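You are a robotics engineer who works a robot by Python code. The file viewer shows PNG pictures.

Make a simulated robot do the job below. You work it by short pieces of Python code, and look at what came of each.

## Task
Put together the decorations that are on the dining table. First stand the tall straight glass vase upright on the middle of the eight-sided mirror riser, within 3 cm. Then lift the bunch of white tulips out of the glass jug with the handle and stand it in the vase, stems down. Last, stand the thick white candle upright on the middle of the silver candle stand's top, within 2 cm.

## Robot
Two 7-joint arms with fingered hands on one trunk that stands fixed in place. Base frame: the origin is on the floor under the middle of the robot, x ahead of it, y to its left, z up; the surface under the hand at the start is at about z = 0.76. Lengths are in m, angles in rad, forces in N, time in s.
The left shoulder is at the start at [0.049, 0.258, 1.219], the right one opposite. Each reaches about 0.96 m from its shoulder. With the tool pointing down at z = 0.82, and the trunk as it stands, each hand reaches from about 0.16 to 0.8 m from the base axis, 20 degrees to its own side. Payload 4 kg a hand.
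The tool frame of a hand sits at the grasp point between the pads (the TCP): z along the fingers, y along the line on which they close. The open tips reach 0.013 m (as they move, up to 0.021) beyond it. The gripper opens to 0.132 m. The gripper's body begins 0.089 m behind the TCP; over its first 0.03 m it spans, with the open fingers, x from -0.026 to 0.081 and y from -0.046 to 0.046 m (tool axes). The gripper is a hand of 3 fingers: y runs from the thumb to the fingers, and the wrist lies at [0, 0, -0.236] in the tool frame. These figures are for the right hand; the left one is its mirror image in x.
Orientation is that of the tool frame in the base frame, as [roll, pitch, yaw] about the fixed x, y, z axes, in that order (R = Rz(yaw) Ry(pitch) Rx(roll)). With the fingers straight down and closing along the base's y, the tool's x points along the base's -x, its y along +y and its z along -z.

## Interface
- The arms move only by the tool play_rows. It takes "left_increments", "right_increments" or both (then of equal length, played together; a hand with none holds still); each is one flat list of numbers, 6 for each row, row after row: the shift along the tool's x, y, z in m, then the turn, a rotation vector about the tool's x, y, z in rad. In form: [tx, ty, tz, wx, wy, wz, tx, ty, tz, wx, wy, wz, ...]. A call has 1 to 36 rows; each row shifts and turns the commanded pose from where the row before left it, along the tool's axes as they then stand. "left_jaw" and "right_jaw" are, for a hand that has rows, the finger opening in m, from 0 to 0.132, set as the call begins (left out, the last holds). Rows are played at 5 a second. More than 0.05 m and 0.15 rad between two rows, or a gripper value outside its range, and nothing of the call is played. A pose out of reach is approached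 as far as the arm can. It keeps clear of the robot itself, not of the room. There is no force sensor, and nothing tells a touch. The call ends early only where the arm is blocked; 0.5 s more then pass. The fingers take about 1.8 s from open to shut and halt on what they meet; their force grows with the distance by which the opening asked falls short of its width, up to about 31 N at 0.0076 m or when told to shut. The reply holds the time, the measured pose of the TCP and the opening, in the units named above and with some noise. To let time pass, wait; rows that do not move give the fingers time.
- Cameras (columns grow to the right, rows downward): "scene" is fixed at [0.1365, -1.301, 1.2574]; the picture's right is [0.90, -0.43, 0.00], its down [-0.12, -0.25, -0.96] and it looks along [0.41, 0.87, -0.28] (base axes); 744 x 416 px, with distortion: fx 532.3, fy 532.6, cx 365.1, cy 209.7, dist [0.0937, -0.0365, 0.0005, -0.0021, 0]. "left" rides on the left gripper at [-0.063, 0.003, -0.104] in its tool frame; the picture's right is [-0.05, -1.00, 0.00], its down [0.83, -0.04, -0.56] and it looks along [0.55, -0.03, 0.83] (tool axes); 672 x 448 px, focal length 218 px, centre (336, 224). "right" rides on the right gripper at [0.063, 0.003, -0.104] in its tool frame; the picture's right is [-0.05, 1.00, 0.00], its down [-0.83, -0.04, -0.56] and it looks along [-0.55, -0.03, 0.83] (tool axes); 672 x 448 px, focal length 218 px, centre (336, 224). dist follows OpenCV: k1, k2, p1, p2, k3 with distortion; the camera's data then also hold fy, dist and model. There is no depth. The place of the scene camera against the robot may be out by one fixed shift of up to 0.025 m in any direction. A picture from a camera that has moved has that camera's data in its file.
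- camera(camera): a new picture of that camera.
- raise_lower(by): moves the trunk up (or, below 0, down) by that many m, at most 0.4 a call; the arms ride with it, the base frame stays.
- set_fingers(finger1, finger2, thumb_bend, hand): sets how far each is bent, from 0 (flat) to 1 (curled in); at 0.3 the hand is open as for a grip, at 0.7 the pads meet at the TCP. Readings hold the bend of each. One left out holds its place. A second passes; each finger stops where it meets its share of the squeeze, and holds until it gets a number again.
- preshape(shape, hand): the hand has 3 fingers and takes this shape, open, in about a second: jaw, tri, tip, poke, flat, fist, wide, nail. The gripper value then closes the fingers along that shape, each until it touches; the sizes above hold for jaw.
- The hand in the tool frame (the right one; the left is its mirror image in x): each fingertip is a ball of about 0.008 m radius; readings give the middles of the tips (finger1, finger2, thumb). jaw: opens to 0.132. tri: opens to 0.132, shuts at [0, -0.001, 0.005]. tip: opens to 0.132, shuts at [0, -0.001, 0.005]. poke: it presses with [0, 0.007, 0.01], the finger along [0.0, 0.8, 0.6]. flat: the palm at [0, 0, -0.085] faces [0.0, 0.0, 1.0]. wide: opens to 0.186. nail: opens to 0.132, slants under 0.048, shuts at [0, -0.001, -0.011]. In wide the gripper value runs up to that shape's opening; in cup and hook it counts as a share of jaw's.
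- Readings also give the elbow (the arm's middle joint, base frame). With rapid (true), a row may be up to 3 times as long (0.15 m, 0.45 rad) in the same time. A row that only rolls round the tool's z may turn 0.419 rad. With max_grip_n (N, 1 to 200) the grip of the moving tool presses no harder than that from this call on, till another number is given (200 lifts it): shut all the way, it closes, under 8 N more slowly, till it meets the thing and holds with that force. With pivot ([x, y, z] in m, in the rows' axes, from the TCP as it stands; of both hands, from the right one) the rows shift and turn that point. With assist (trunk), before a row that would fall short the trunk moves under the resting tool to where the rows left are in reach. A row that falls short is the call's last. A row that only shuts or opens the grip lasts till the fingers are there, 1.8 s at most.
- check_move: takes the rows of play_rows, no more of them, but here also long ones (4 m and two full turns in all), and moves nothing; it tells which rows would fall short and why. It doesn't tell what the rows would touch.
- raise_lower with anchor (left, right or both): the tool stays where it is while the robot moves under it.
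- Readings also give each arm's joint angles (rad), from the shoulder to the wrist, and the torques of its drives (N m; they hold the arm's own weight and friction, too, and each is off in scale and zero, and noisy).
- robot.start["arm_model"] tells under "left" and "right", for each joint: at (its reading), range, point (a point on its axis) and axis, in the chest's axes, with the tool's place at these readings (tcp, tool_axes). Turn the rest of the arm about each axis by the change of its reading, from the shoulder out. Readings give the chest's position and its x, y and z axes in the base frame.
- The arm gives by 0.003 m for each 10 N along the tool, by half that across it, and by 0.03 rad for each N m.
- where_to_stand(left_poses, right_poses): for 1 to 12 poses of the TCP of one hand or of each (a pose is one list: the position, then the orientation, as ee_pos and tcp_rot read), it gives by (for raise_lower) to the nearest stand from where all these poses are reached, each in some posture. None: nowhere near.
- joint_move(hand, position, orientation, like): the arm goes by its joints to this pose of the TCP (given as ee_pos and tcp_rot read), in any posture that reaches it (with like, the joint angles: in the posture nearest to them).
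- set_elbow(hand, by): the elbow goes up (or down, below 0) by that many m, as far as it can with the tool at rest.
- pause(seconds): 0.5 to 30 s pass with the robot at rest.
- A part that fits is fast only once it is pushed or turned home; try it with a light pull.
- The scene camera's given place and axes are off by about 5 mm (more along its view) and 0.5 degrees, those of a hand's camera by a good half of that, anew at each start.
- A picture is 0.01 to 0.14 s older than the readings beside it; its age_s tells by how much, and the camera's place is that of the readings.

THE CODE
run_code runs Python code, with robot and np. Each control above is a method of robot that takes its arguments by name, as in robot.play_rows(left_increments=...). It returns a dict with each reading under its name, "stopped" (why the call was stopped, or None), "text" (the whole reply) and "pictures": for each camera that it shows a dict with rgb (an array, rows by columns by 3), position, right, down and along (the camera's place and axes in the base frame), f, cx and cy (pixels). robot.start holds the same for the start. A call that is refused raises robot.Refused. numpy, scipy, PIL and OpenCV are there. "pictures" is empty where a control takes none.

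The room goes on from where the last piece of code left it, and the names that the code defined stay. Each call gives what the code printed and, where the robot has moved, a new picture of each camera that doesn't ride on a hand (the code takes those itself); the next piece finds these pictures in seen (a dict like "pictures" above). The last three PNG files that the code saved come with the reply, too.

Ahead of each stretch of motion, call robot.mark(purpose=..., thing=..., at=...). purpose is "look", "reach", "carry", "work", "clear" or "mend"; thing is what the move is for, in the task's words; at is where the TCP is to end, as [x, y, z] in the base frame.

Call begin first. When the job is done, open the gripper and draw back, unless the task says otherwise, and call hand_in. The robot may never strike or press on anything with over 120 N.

Request:
begin()

```text
The code runs in /workdir/runs/start0.
t: 0.0
left_ee_pos: [0.4109, -0.0653, 1.2076]
left_tcp_rot: [-3.141, 0.001, -3.138]
left_gripper_width: 0.1317
left_shape: jaw
left_bend: [0.3, 0.3, 0.3]
left_fingertips: [[-0.0117, 0.074, 0.0051], [0.0118, 0.0741, 0.0049], [0.0007, -0.0754, 0.0039]]
left_joint angles: [2.166, 0.22, -1.552, 1.492, -1.112, 1.723, -0.257]
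left_joint torques: [20.69, 1.24, 8.97, -3.05, 0.39, 0.07, -0.23]
left_elbow: [0.3492, 0.301, 1.3767]
right_ee_pos: [0.3702, -0.4272, 1.2264]
right_tcp_rot: [3.141, 0.0, 3.14]
right_gripper_width: 0.132
right_shape: jaw
right_bend: [0.3, 0.3, 0.3]
right_fingertips: [[0.0118, 0.0735, 0.005], [-0.0115, 0.074, 0.0057], [-0.0002, -0.0757, 0.0037]]
right_joint angles: [0.417, 1.958, 0.098, 1.861, -1.08, 1.836, 1.887]
right_joint torques: [7.07, 13.06, 8.34, -3.98, 0.86, 0.01, -0.04]
right_elbow: [0.0379, -0.5702, 1.3547]
trunk travel left (down, up): [-0.25, 0.212]
chest position: [0.0133, -0.0019, 1.2229]
chest axes: [[0.9929, 0.0004, -0.1187], [-0.0002, 1.0, 0.002], [0.1187, -0.0019, 0.9929]]
at 0 s; pictures: scene
```

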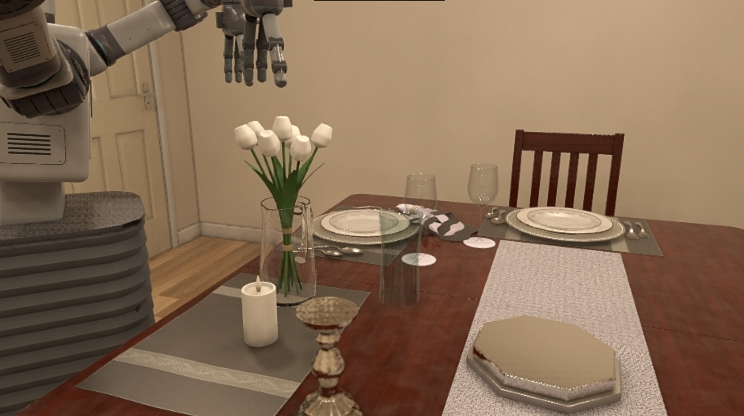

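```python
from PIL import Image
import cv2, json
print(robot.start.keys())
for k,v in robot.start.items():
    if k not in ('pictures','text'): print(k, v)
pics={}
for c in ['scene','left','right']:
    r=robot.camera(camera=c)
    p=r['pictures'][c]
    pics[c]=p
    print(c,{k:v for k,v in p.items() if k!='rgb'})
    im=Image.fromarray(p['rgb']); im=im.resize((im.width*2,im.height*2),Image.LANCZOS); im.save(f'{c}0.png')
```

```text
dict_keys(['stopped', 'text', 't', 'left_ee_pos', 'left_tcp_rot', 'left_gripper_width', 'left_shape', 'left_bend', 'left_fingertips', 'left_joint angles', 'left_joint torques', 'left_elbow', 'right_ee_pos', 'right_tcp_rot', 'right_gripper_width', 'right_shape', 'right_bend', 'right_fingertips', 'right_joint angles', 'right_joint torques', 'right_elbow', 'trunk travel left (down, up)', 'chest position', 'chest axes', 'pictures', 'arm_model'])
stopped None
t 0.0
left_ee_pos [0.4109, -0.0653, 1.2076]
left_tcp_rot [-3.141, 0.001, -3.138]
left_gripper_width 0.1317
left_shape jaw
left_bend [0.3, 0.3, 0.3]
left_fingertips [[-0.0117, 0.074, 0.0051], [0.0118, 0.0741, 0.0049], [0.0007, -0.0754, 0.0039]]
left_joint angles [2.166, 0.22, -1.552, 1.492, -1.112, 1.723, -0.257]
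left_joint torques [20.69, 1.24, 8.97, -3.05, 0.39, 0.07, -0.23]
left_elbow [0.3492, 0.301, 1.3767]
right_ee_pos [0.3702, -0.4272, 1.2264]
right_tcp_rot [3.141, 0.0, 3.14]
right_gripper_width 0.132
right_shape jaw
right_bend [0.3, 0.3, 0.3]
right_fingertips [[0.0118, 0.0735, 0.005], [-0.0115, 0.074, 0.0057], [-0.0002, -0.0757, 0.0037]]
right_joint angles [0.417, 1.958, 0.098, 1.861, -1.08, 1.836, 1.887]
right_joint torques [7.07, 13.06, 8.34, -3.98, 0.86, 0.01, -0.04]
right_elbow [0.0379, -0.5702, 1.3547]
trunk travel left (down, up) [-0.25, 0.212]
chest position [0.0133, -0.0019, 1.2229]
chest axes [[0.9929, 0.0004, -0.1187], [-0.0002, 1.0, 0.002], [0.1187, -0.0019, 0.9929]]
arm_model {'left': {'at': [2.16578, 0.21939, -1.5509, 1.49173, -1.11247, 1.72264, -0.25639], 'range': [[-1.15192, 2.96706], [-0.40143, 2.56563], [-2.56563, 2.56563], [0.03491, 2.51327], [-2.86234, 2.86234], [-2.00713, 2.00713], [-3.00197, 3.00197]], 'point': [[0.0363, 0.187, 0.0002], [0.0363, 0.2606, 0.0001], [0.1185, 0.2828, 0.056], [0.3156, 0.304, 0.191], [0.3681, 0.1995, 0.2298], [0.3643, -0.059, 0.2688], [0.3709, -0.0592, 0.2142]], 'axis': [[-0.0002, -1.0, 0.0019], [-0.563, 0.0017, 0.8265], [-0.8067, -0.2186, -0.5491], [0.5665, -0.0211, -0.8238], [-0.2317, 0.9553, -0.1838], [0.9599, 0.2552, 0.1163], [-0.1212, 0.0033, 0.9926]], 'slides': [False, False, False, False, False, False, False], 'tcp': [0.3929, -0.0598, 0.0342], 'tool_axes': [[-0.9926, -0.0016, -0.1212], [-0.0012, 1.0, -0.0035], [0.1212, -0.0033, -0.9926]]}, 'right': {'at': [0.41766, 1.95826, 0.09791, 1.86052, -1.08123, 1.83609, 1.88583], 'range': [[-1.15192, 2.96706], [-0.40143, 2.56563], [-2.56563, 2.56563], [0.03491, 2.51327], [-2.86234, 2.86234], [-2.00713, 2.00713], [-3.00197, 3.00197]], 'point': [[0.0362, -0.1823, 0.0009], [0.0362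, -0.2558, 0.0011], [0.0205, -0.3501, 0.0364], [0.0112, -0.5688, 0.1342], [0.1191, -0.5606, 0.1931], [0.3217, -0.4227, 0.2841], [0.3284, -0.4228, 0.2295]], 'axis': [[-0.0002, -1.0, 0.0019], [-0.9128, -0.0006, -0.4084], [-0.1545, -0.9252, 0.3467], [-0.4655, 0.3777, 0.8004], [0.8793, 0.3004, 0.3696], [-0.3079, 0.9506, -0.04], [0.1201, -0.0029, -0.9928]], 'slides': [False, False, False, False, False, False, False], 'tcp': [0.3501, -0.4233, 0.0495], 'tool_axes': [[-0.9928, -0.0006, -0.1201], [-0.0002, 1.0, -0.003], [0.1201, -0.0029, -0.9928]]}}
scene {'position': array([ 0.1365, -1.301 ,  1.2574]), 'right': array([ 0.9034, -0.4289,  0.    ]), 'down': array([-0.1195, -0.2517, -0.9604]), 'along': array([ 0.4119,  0.8676, -0.2786]), 'f': 532.3, 'cx': 365.1, 'cy': 209.7, 'fy': 532.6, 'dist': array([ 0.0937, -0.0365,  0.0005, -0.0021,  0.    ]), 'model': 'radial', 'age_s': 0.039}
left {'position': array([ 0.4729, -0.0605,  1.3111]), 'right': array([ 5.440e-02, -9.986e-01, -9.000e-04]), 'down': array([-0.8305, -0.0458,  0.5551]), 'along': array([-0.5542, -0.0294, -0.8319]), 'f': 217.6, 'cx': 336.0, 'cy': 224.0, 'age_s': 0.028}
right {'position': array([ 0.3092, -0.4245,  1.3307]), 'right': array([5.200e-02, 9.987e-01, 1.000e-04]), 'down': array([ 0.831 , -0.0433,  0.5545]), 'along': array([ 0.5537, -0.0287, -0.8322]), 'f': 217.6, 'cx': 336.0, 'cy': 224.0, 'age_s': 0.021}
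at 0 s; pictures: scene0.png, left0.png, right0.png
```

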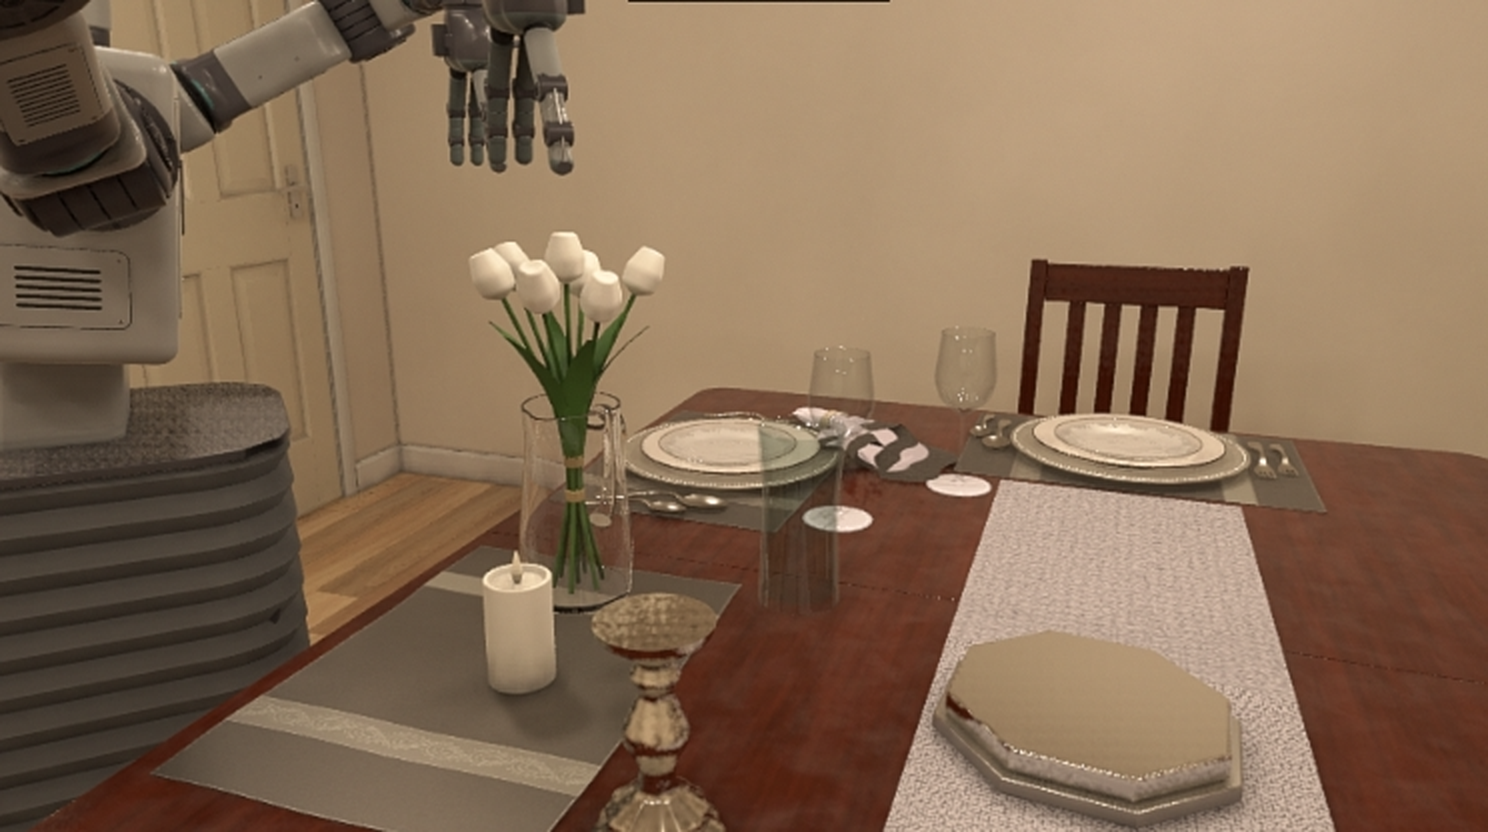

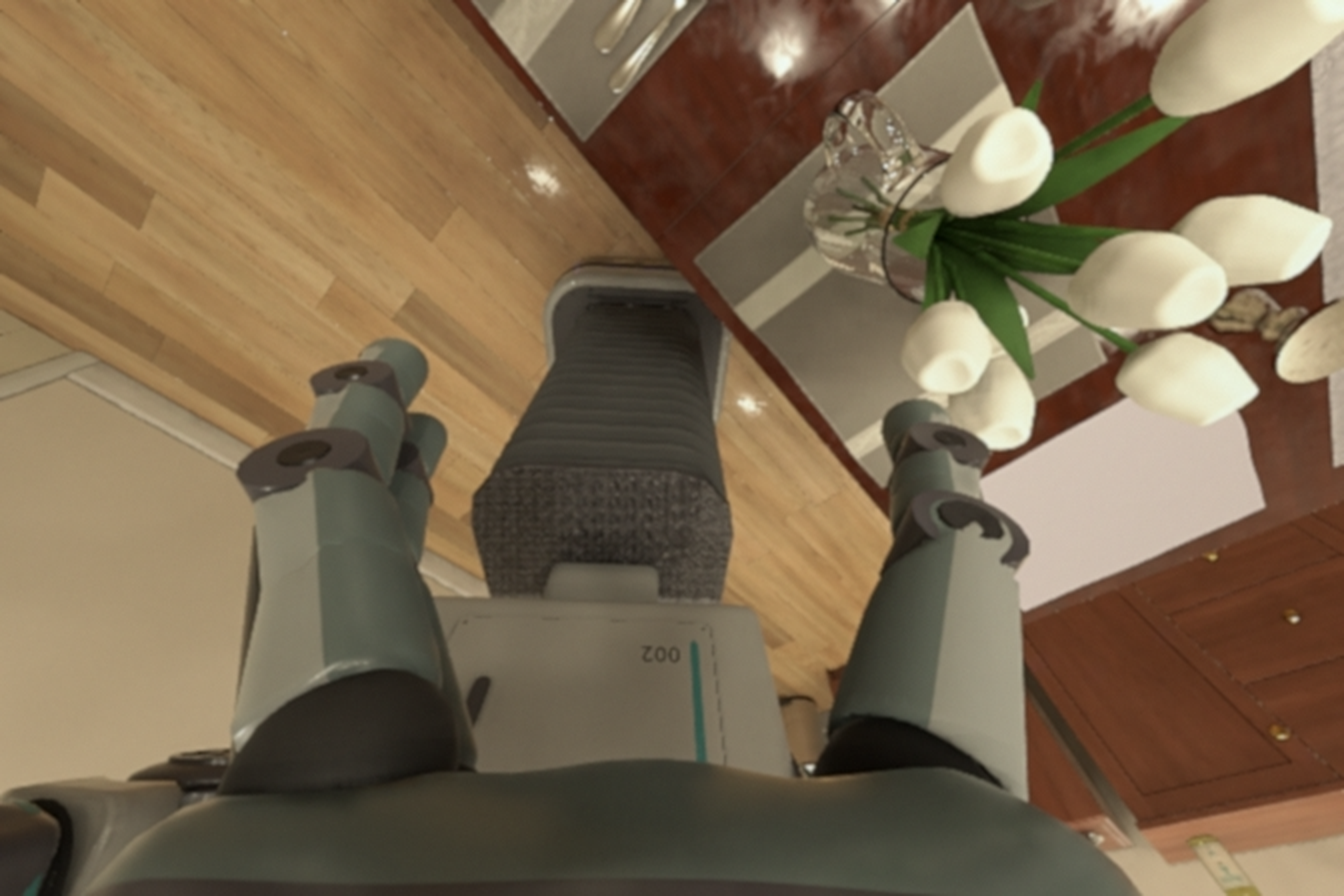

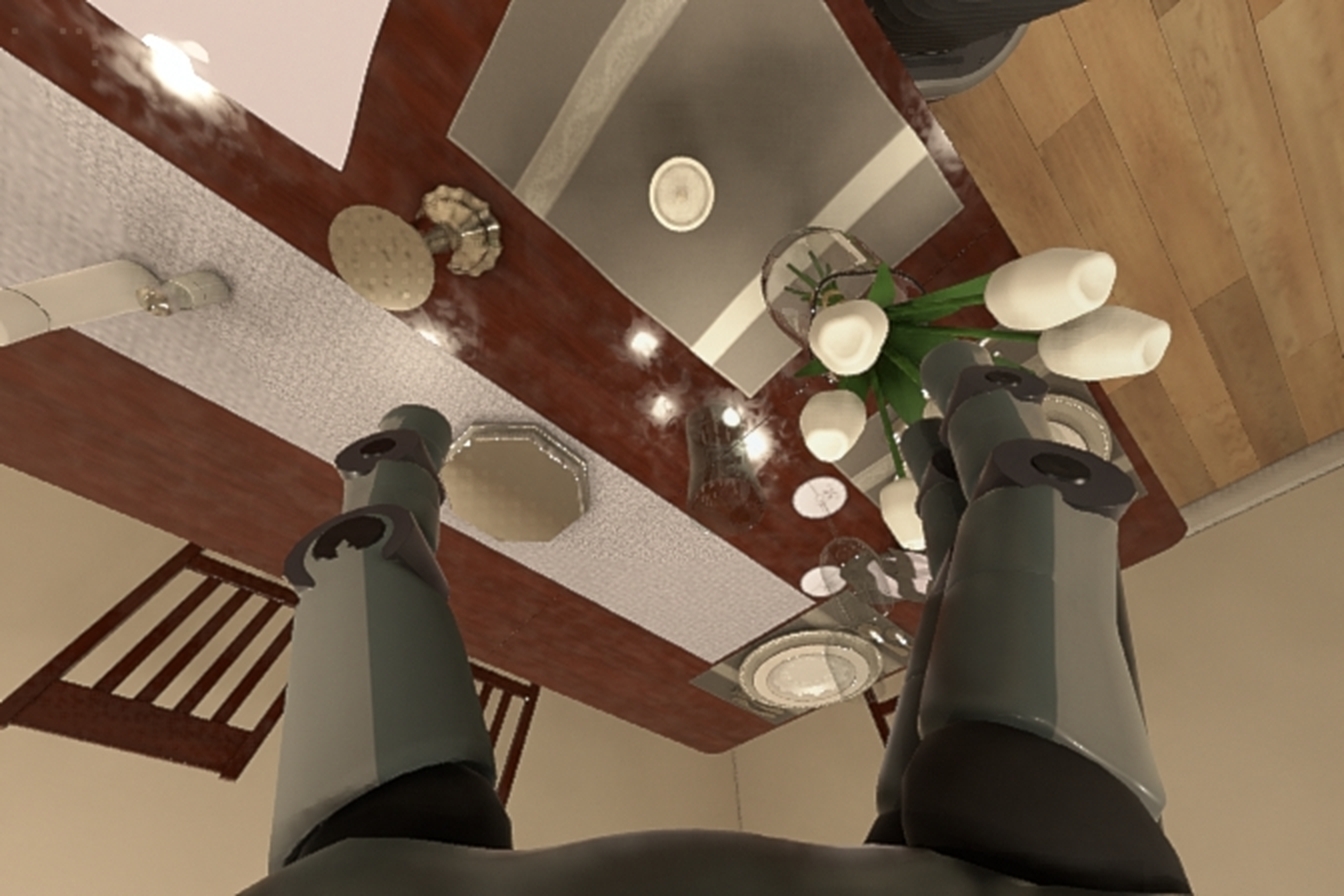

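```python
from scipy.spatial.transform import Rotation as Rot
from PIL import ImageDraw
def ray(p,u,v):
    if 'dist' in p and p.get('dist') is not None:
        K=np.array([[p['f'],0,p['cx']],[0,p.get('fy',p['f']),p['cy']],[0,0,1]])
        x,y=cv2.undistortPoints(np.array([[[u,v]]],float),K,np.array(p['dist'],float))[0,0]
    else:
        x,y=(u-p['cx'])/p['f'],(v-p['cy'])/p['f']
    d=x*np.array(p['right'])+y*np.array(p['down'])+np.array(p['along'])
    return np.array(p['position']),d/np.linalg.norm(d)
def proj(p,X):
    X=np.atleast_2d(X)-np.array(p['position'])
    c=np.stack([X@p['right'],X@p['down'],X@p['along']],1)
    if 'dist' in p and p.get('dist') is not None:
        K=np.array([[p['f'],0,p['cx']],[0,p.get('fy',p['f']),p['cy']],[0,0,1]])
        return cv2.projectPoints(c,np.zeros(3),np.zeros(3),K,np.array(p['dist'],float))[0][:,0]
    return np.stack([p['cx']+p['f']*c[:,0]/c[:,2],p['cy']+p['f']*c[:,1]/c[:,2]],1)
def onz(p,u,v,z):
    o,d=ray(p,u,v); return o+d*(z-o[2])/d[2]
def tri(*obs):
    A=np.zeros((3,3));b=np.zeros(3)
    rs=[ray(*o) for o in obs]
    for o,d in rs:
        M=np.eye(3)-np.outer(d,d);A+=M;b+=M@o
    X=np.linalg.solve(A,b)
    return X,[float(np.linalg.norm(np.cross(X-o,d))) for o,d in rs]
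def crop(p,box,s,name,pts=None,gamma=1.0,grid=10):
    a=p['rgb']
    if gamma!=1: a=(255*(a/255.)**gamma).astype(np.uint8)
    x0,y0,x1,y1=box
    im=Image.fromarray(a).crop(box).resize(((x1-x0)*s,(y1-y0)*s),Image.BICUBIC)
    d=ImageDraw.Draw(im)
    if grid:
        for x in range((x0//grid+1)*grid,x1,grid):
            X=(x-x0+.5)*s; d.line([X,0,X,6],fill=(0,255,255)); d.text((X+2,6),str(x),fill=(0,255,255))
        for y in range((y0//grid+1)*grid,y1,grid):
            Y=(y-y0+.5)*s; d.line([0,Y,6,Y],fill=(0,255,255)); d.text((8,Y-4),str(y),fill=(0,255,255))
    if pts is not None:
        for col,P in pts:
            for u,v in proj(p,P):
                X=(u-x0+.5)*s;Y=(v-y0+.5)*s
                d.ellipse([X-1.3,Y-1.3,X+1.3,Y+1.3],fill=col)
    im.save(name); return im
def circ(c,r,z,n=48):
    t=np.linspace(0,2*np.pi,n,endpoint=False)
    return np.stack([c[0]+r*np.cos(t),c[1]+r*np.sin(t),np.full(n,z)],1)
S0=pics['scene'];R0=pics['right'];L0=pics['left']
crop(S0,(220,100,450,330),5,'a.png')
crop(S0,(220,260,400,416),6,'b.png')
crop(R0,(300,60,520,300),5,'c.png',gamma=0.7)
```

```text
at 0 s; pictures: a.png, b.png, c.png
```

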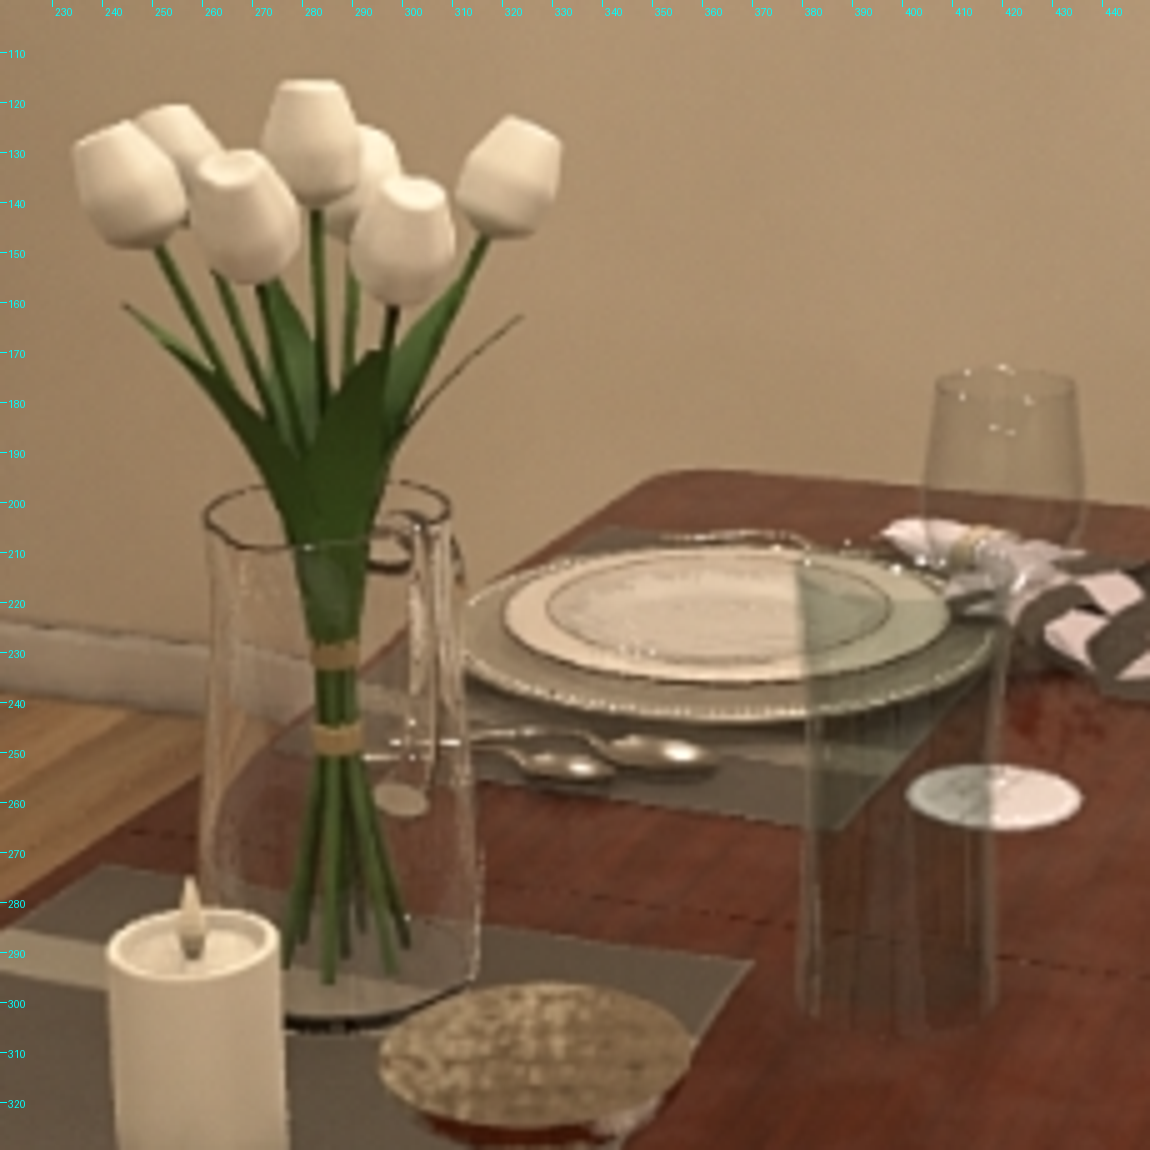

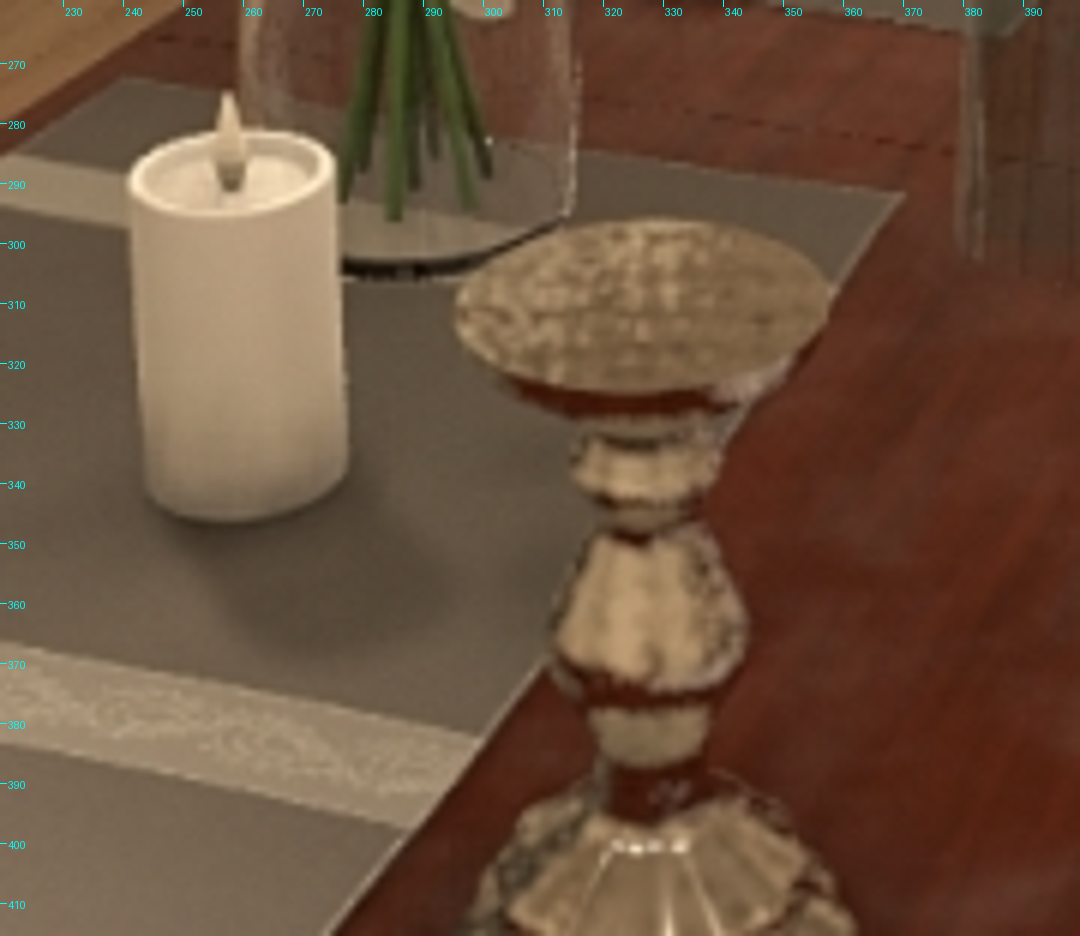

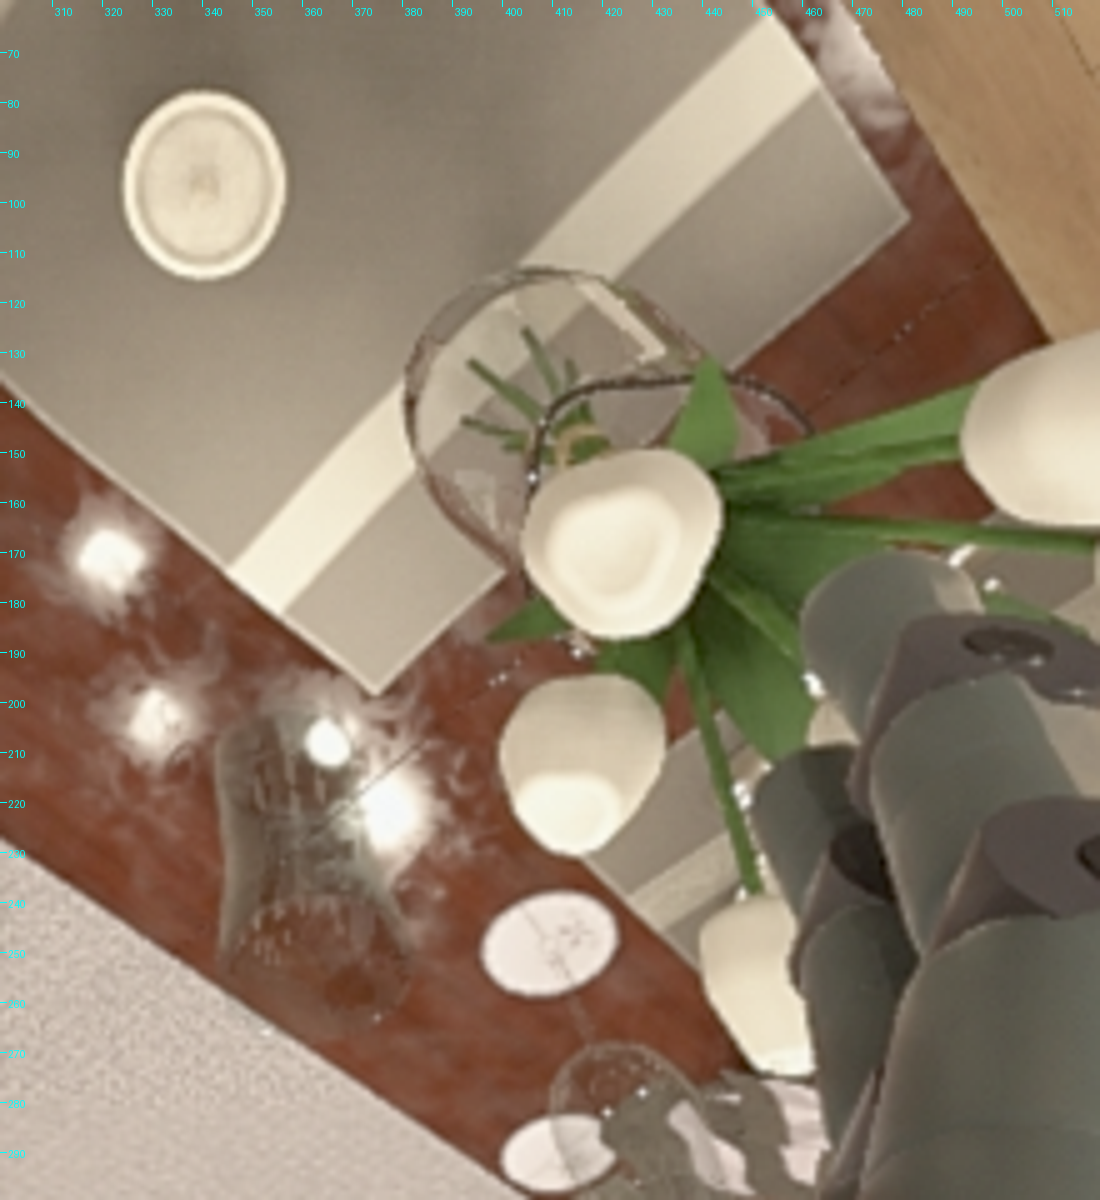

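```python
def avgpic(c,n=6):
    ps=[robot.camera(camera=c)['pictures'][c] for i in range(n)]
    p=dict(ps[-1]); p['rgb']=np.mean([q['rgb'].astype(float) for q in ps],0).round().astype(np.uint8)
    for k in ['position','right','down','along']: p[k]=np.mean([q[k] for q in ps],0)
    return p
S0=avgpic('scene');R0=avgpic('right');L0=avgpic('left')
print(tri((R0,481.3,102.7),(L0,347.5,130.3)))
print(tri((R0,374.5,198.2),(L0,485.5,1.5)))
print(tri((R0,481.3,102.7),(L0,347.5,130.3),(S0,239.5,272.3)))
print(tri((R0,374.5,198.2),(L0,485.5,1.5),(S0,370.3,291.6)))
for z in (0.76,):
    print(onz(S0,239.5,272.3,z),onz(S0,370.3,291.6,z),onz(R0,481.3,102.7,z),onz(R0,374.5,198.2,z),onz(L0,347.5,130.3,z),onz(L0,485.5,1.5,z))
crop(S0,(455,300,640,416),7,'a.png')
crop(R0,(150,80,320,290),6,'b.png')
crop(L0,(330,0,672,240),4,'c.png',gamma=0.8,grid=20)
```

```text
(array([ 0.37244039, -0.09253565,  0.75825858]), [0.0005050362081559103, 0.0005050362081559067])
(array([ 0.60557026, -0.32618325,  0.75580412]), [0.0009018632290868077, 0.000901863229086764])
(array([ 0.37370625, -0.09244985,  0.75566623]), [0.0020814656939902847, 0.0013174644020095014, 0.002982678443132189])
(array([ 0.60795654, -0.32705013,  0.75415356]), [0.001046659696003762, 0.0027757918880615164, 0.0034908944848890113])
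[ 0.37395041 -0.10579034  0.76      ] [ 0.60643827 -0.33782505  0.76      ] [ 0.37180185 -0.09329839  0.76      ] [ 0.6043431  -0.32717184  0.76      ] [ 0.37322329 -0.09263711  0.76      ] [ 0.60372659 -0.32368597  0.76      ]
at 0 s; pictures: a.png, b.png, c.png
```

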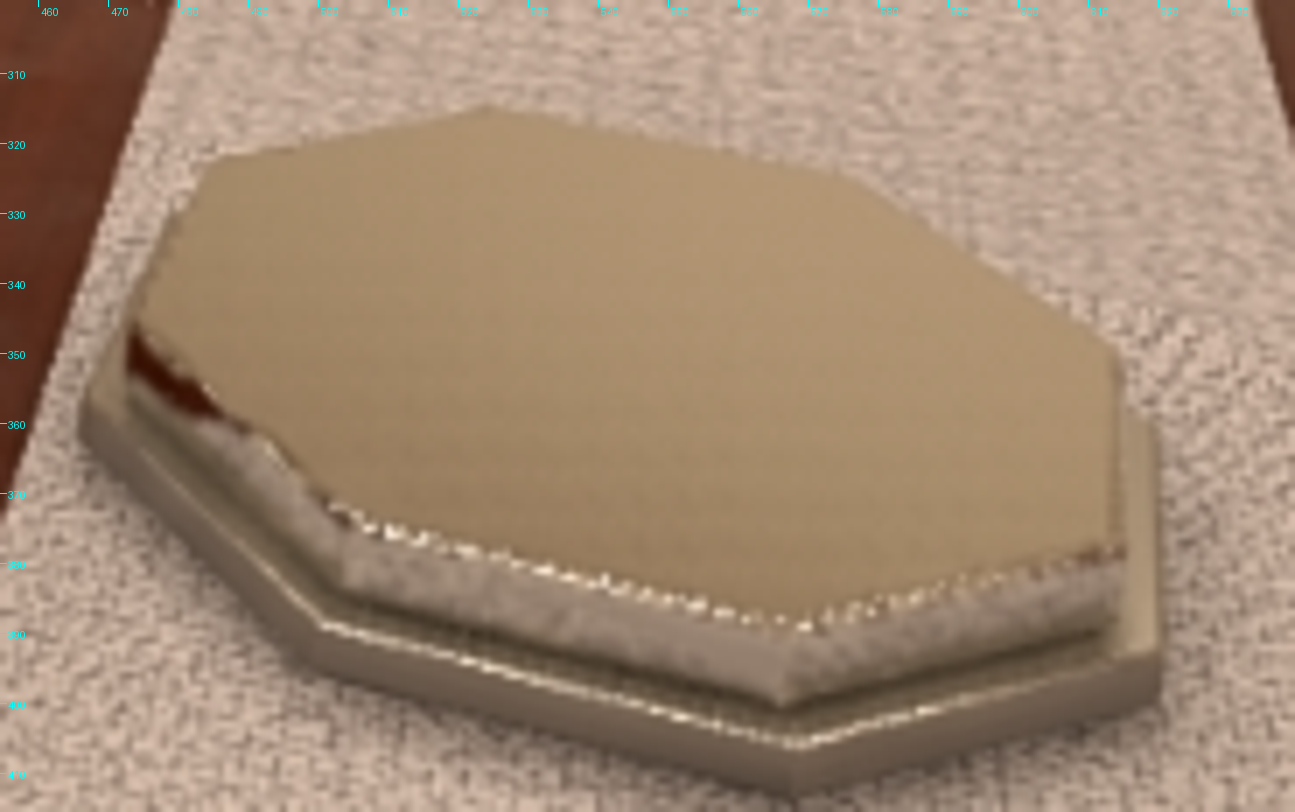

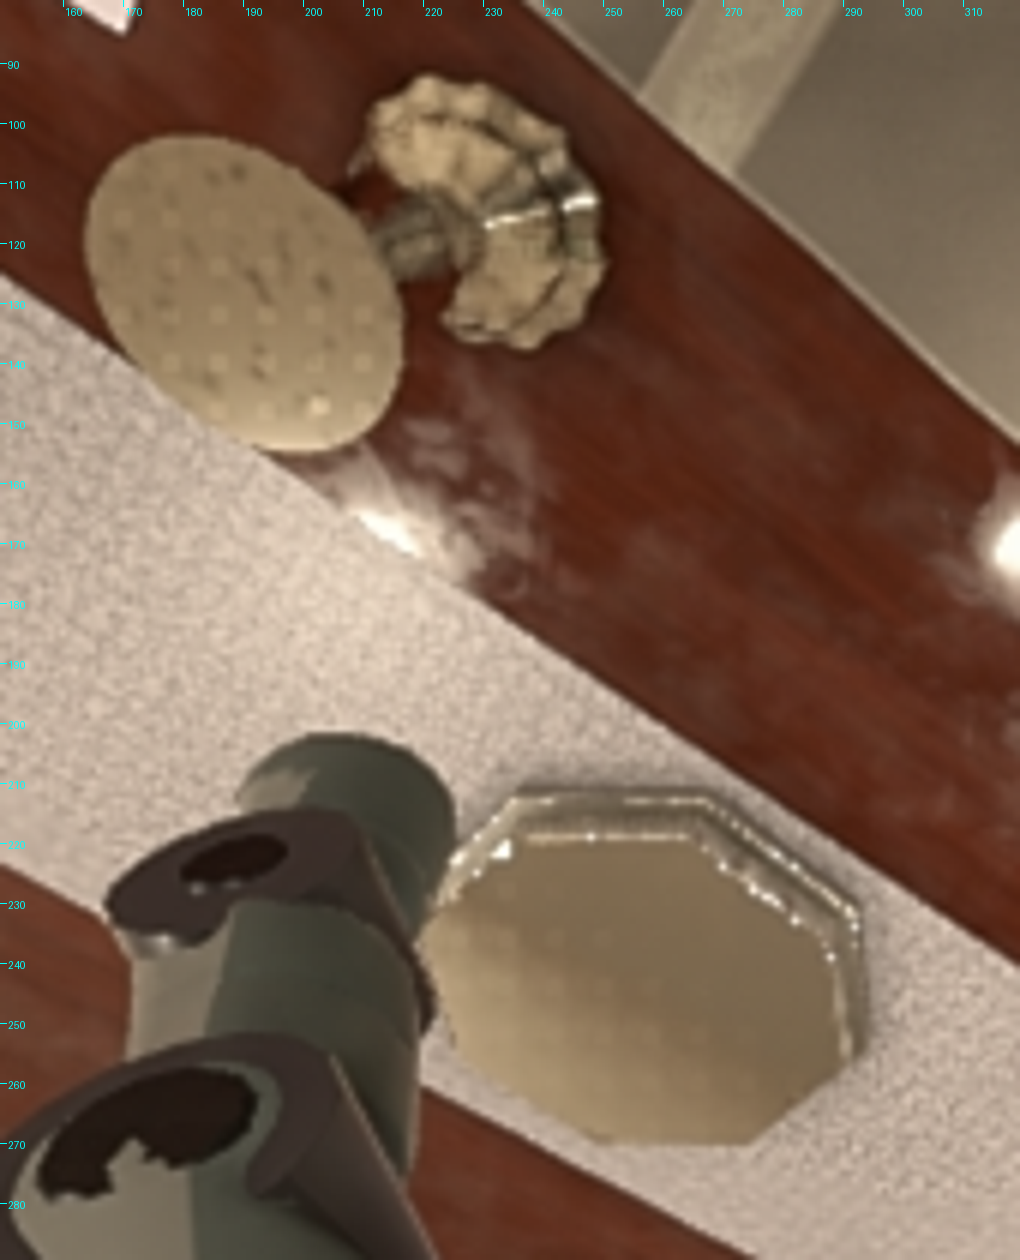

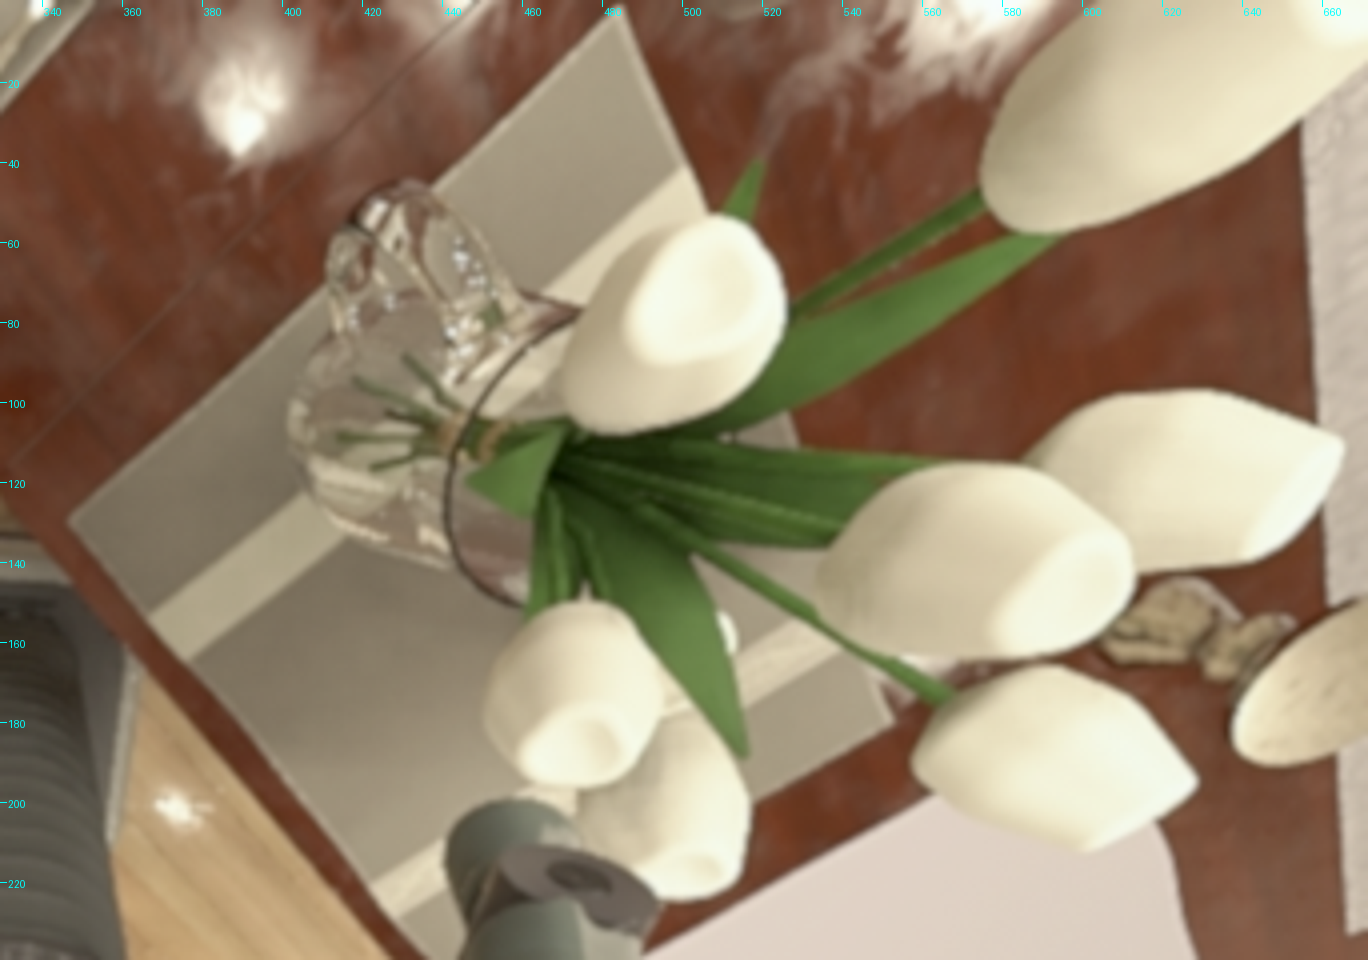

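```python
def pose(r,h): return np.array(r[h+'_ee_pos']),Rot.from_euler('xyz',r[h+'_tcp_rot']).as_matrix()
def tips(r,h):
    p,R=pose(r,h); return p+np.array(r[h+'_fingertips'])@R.T
st=robot.start
print(proj(S0,tips(st,'right')),proj(S0,tips(st,'left')))
crop(S0,(210,30,300,100),12,'a.png',pts=[('red',tips(st,'right')),('blue',tips(st,'left'))])
def cropc(p,box,s,name,pts=None,lo=1,hi=99,grid=10):
    q=dict(p);a=p['rgb'].astype(float);x0,y0,x1,y1=box
    l,h=np.percentile(a[y0:y1,x0:x1],[lo,hi]); q['rgb']=(255*np.clip((a-l)/(h-l),0,1)).astype(np.uint8)
    return crop(q,box,s,name,pts,grid=grid)
cropc(S0,(360,190,440,320),9,'b.png',hi=85)
cropc(R0,(325,185,400,280),11,'c.png',hi=75)
```

```text
[[245.10116969  75.38684256]
 [258.54535052  75.70029409]
 [276.86526699  78.25909203]] [[236.25967017  77.74917206]
 [226.06373936  77.74830912]
 [246.40843194  80.12692666]]
at 0 s; pictures: a.png, b.png, c.png
```

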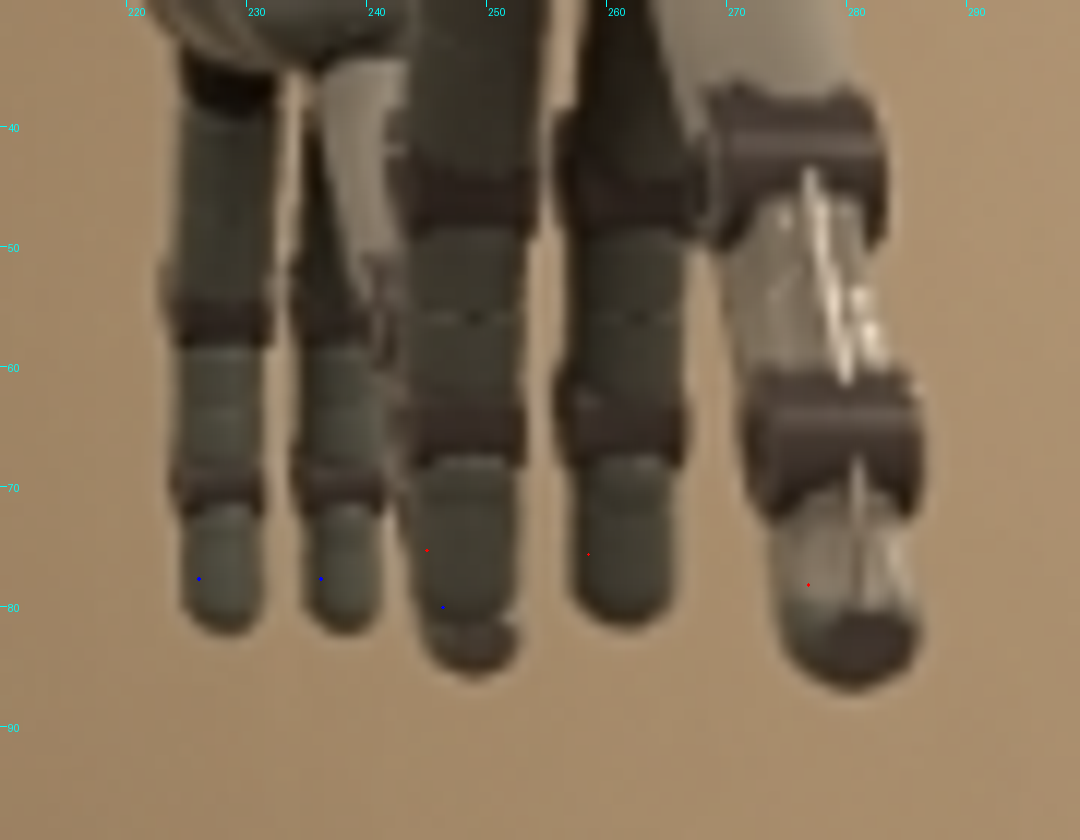

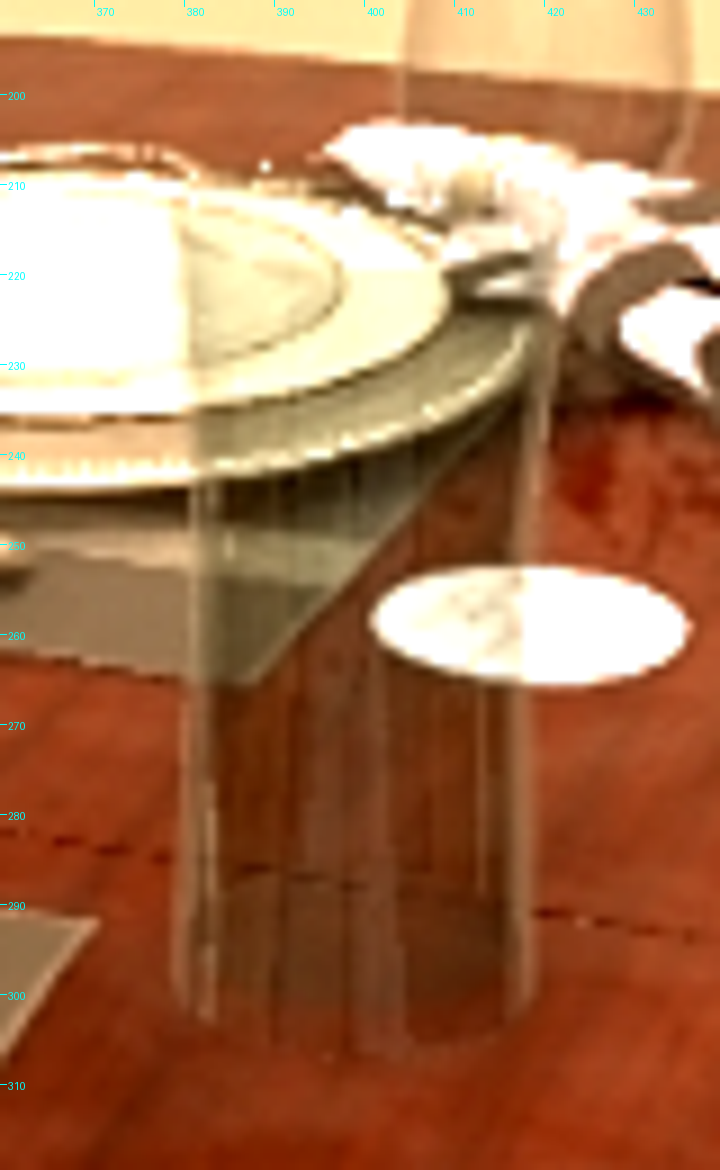

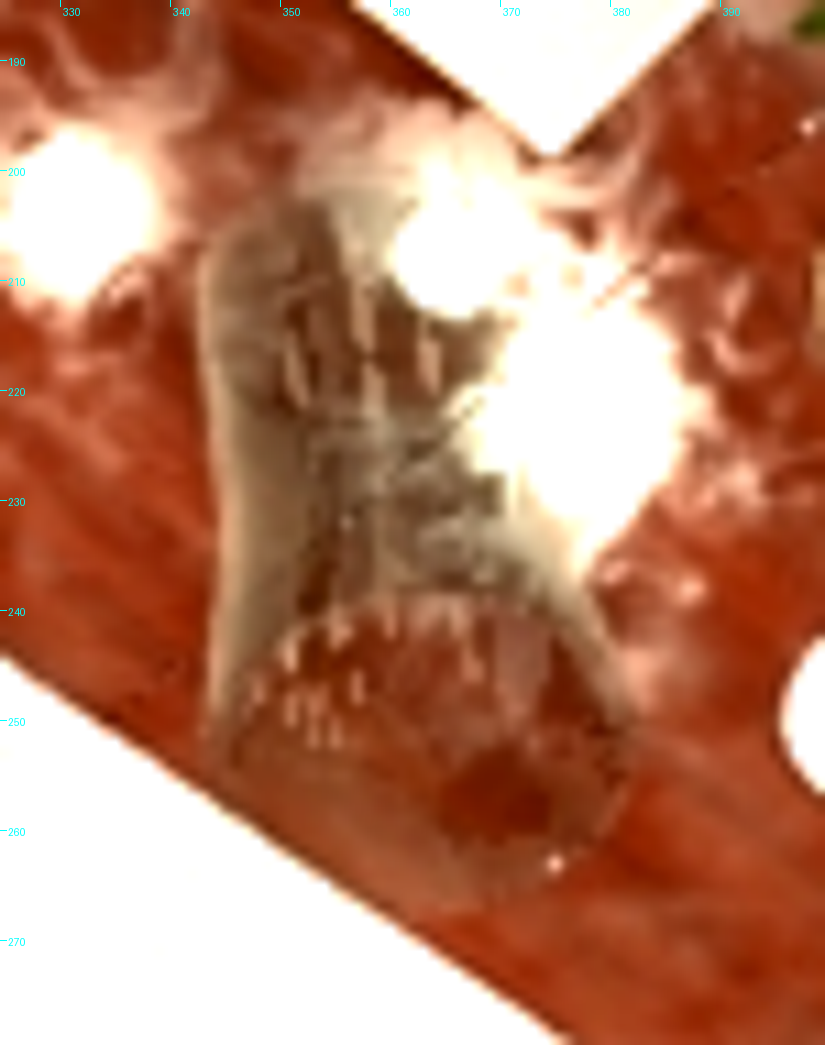

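```python
from scipy.optimize import least_squares
def adj(p,d):
    q=dict(p);Rc=np.stack([p['right'],p['down'],p['along']],1)
    q['position']=np.array(p['position'])+Rc@d[:3]
    R2=Rc@Rot.from_rotvec(d[3:]).as_matrix()
    q['right'],q['down'],q['along']=R2.T
    return q
rS=[(485,322),(524,314.6),(576.5,324.8),(614,349.5),(614.5,378),(568,389),(503.5,373.5),(473.5,346)]
rR=[(234,219),(265,218.7),(287.5,236),(290.5,256),(274.5,270),(249.5,269.5),(225,254.5),(219,235)]
PS=np.array([onz(S0,*a,0.785) for a in rS]);PR=np.array([onz(R0,*a,0.785) for a in rR])
print(PS.round(3),PR.round(3))
pts={'A':dict(S=(239.5,272.3),R=(481.3,102.7),L=(347.5,130.3)),
'B':dict(S=(370.3,291.6),R=(374.5,198.2),L=(485.5,1.5)),
'C':dict(R=(224,67.5),L=(552.5,179.5)),
'candle':dict(S=(257.7,288.3),R=(340.4,96.3)),
'stand':dict(S=(326.5,309.7),R=(190.5,128.5)),
'w1':dict(S=(418.5,259),R=(409.5,248.3)),'w2':dict(S=(479,242.5),R=(411.5,290.5))}
for i,a in enumerate(rS):
    j=np.argmin(np.linalg.norm(PR-PS[i],axis=1)); pts[f'r{i}']=dict(S=a,R=rR[j])
known=list(zip(list(tips(st,'right'))+list(tips(st,'left')),[(248.4,77.2),(261.3,77.6),(280.2,81.3),(238,79),(227.9,79),(248.7,82.3)]))
C0=dict(S=S0,R=R0,L=L0)
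names=list(pts)
X0=np.array([tri(*[(C0[c],*uv) for c,uv in pts[n].items()])[0] for n in names])
def res(x):
    C={c:adj(C0[c],x[6*i:6*i+6]) for i,c in enumerate('SRL')}
    X=x[19:].reshape(-1,3);r=[]
    for n,P in zip(names,X):
        for c,uv in pts[n].items(): r+=list((proj(C[c],P)[0]-uv)/0.7)
        if n in('A','B','C'): r.append((P[2]-x[18])/0.0007)
        if n in('w1','w2'): r.append((P[2]-x[18]-0.002)/0.002)
    rz=[P[2] for n,P in zip(names,X) if n[0]=='r']; r+=list((np.array(rz)-np.mean(rz))/0.001)
    for P,uv in known: r+=list((proj(C['S'],P)[0]-uv)/0.8)
    r+=list(x[0:3]/0.012)+list(x[3:6]/0.006)
    for i in(1,2): r+=list(x[6*i:6*i+3]/0.002)+list(x[6*i+3:6*i+6]/0.004)
    return np.array(r)
sol=least_squares(res,np.r_[np.zeros(18),0.76,X0.ravel()])
x=sol.x;print(x[:18].reshape(3,6).round(4),x[18],np.sqrt(np.mean(sol.fun**2)))
dS,dR,dL=x[:18].reshape(3,6)
X=dict(zip(names,x[19:].reshape(-1,3)))
for n in names: print(n,X[n].round(4))
print('riser',np.mean([X[f'r{i}'] for i in range(8)],0))
S=adj(S0,dS);Rr=adj(R0,dR);Ll=adj(L0,dL)
print('vase top',tri((S,400.3,213),(Rr,363,252.5)),'vase bot',tri((S,398.5,297.5),(Rr,357.5,213)))
print('ties',tri((S,286.7,230.5),(Ll,451,109)),tri((S,287,247.3),(Ll,443,107.5),(Rr,414,150)))
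```

```text
[[ 0.717 -0.593  0.785]
 [ 0.802 -0.6    0.785]
 [ 0.861 -0.669  0.785]
 [ 0.852 -0.756  0.785]
 [ 0.785 -0.813  0.785]
 [ 0.7   -0.806  0.785]
 [ 0.64  -0.737  0.785]
 [ 0.647 -0.652  0.785]] [[ 0.639 -0.745  0.785]
 [ 0.642 -0.653  0.785]
 [ 0.709 -0.597  0.785]
 [ 0.793 -0.602  0.785]
 [ 0.855 -0.669  0.785]
 [ 0.848 -0.756  0.785]
 [ 0.775 -0.818  0.785]
 [ 0.694 -0.81   0.785]]
[[-0.006  -0.0036  0.0035  0.0009  0.0006 -0.0009]
 [-0.      0.0001  0.0004 -0.0028 -0.0014  0.    ]
 [ 0.0003  0.0007 -0.002  -0.0004  0.0046  0.0023]] 0.7603151746168254 0.4415080006801551
A [ 0.3732 -0.0952  0.7605]
B [ 0.6053 -0.3279  0.7605]
C [ 0.2782 -0.6615  0.7602]
candle [ 0.338  -0.4183  0.8595]
stand [ 0.3682 -0.6784  0.9289]
w1 [ 0.8035 -0.2017  0.7612]
w2 [ 1.0211 -0.1647  0.7614]
r0 [ 0.7063 -0.5955  0.7941]
r1 [ 0.7904 -0.6014  0.7938]
r2 [ 0.8506 -0.6684  0.7935]
r3 [ 0.8424 -0.7541  0.7934]
r4 [ 0.7727 -0.8138  0.7943]
r5 [ 0.6907 -0.8054  0.7939]
r6 [ 0.6315 -0.7378  0.7944]
r7 [ 0.6395 -0.6516  0.7933]
riser [ 0.74052253 -0.70350529  0.79382581]
vase top (array([ 0.6471034 , -0.38042426,  0.95001184]), [0.0005594503853560361, 0.0005594503853563157]) vase bot (array([ 0.6511423 , -0.37733057,  0.7609262 ]), [0.0022863064753353493, 0.002286306475335321])
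ties (array([ 0.44258539, -0.2569435 ,  0.90458651]), [0.0006205745098197649, 0.0006205745098197388]) (array([ 0.44139887, -0.26376318,  0.86654471]), [0.002976509308069105, 0.003909240505415237, 0.005075251017063627])
at 0 s; pictures: none, as the robot has not moved
```

```python
vase=np.array([0.648,-0.379]);
VP=[('cyan',circ(vase,0.039,0.761)),('lime',circ(vase,0.041,0.950)),('yellow',circ(vase,0.035,0.855))]
cropc(S,(360,190,440,320),8,'a.png',pts=VP,hi=97)
cropc(Rr,(325,185,400,280),11,'b.png',pts=VP,hi=75)
jug=np.array([0.443,-0.26])
JP=[('cyan',circ(jug,0.058,0.762)),('red',circ(jug,0.049,0.965)),('cyan',circ(X['candle'],0.030,0.8595)),('cyan',circ(X['candle'],0.030,0.761)),('red',circ(X['stand'],0.043,0.929))]
crop(S,(220,100,400,416),4,'c.png',pts=JP)
```

```text
at 0 s; pictures: a.png, b.png, c.png
```

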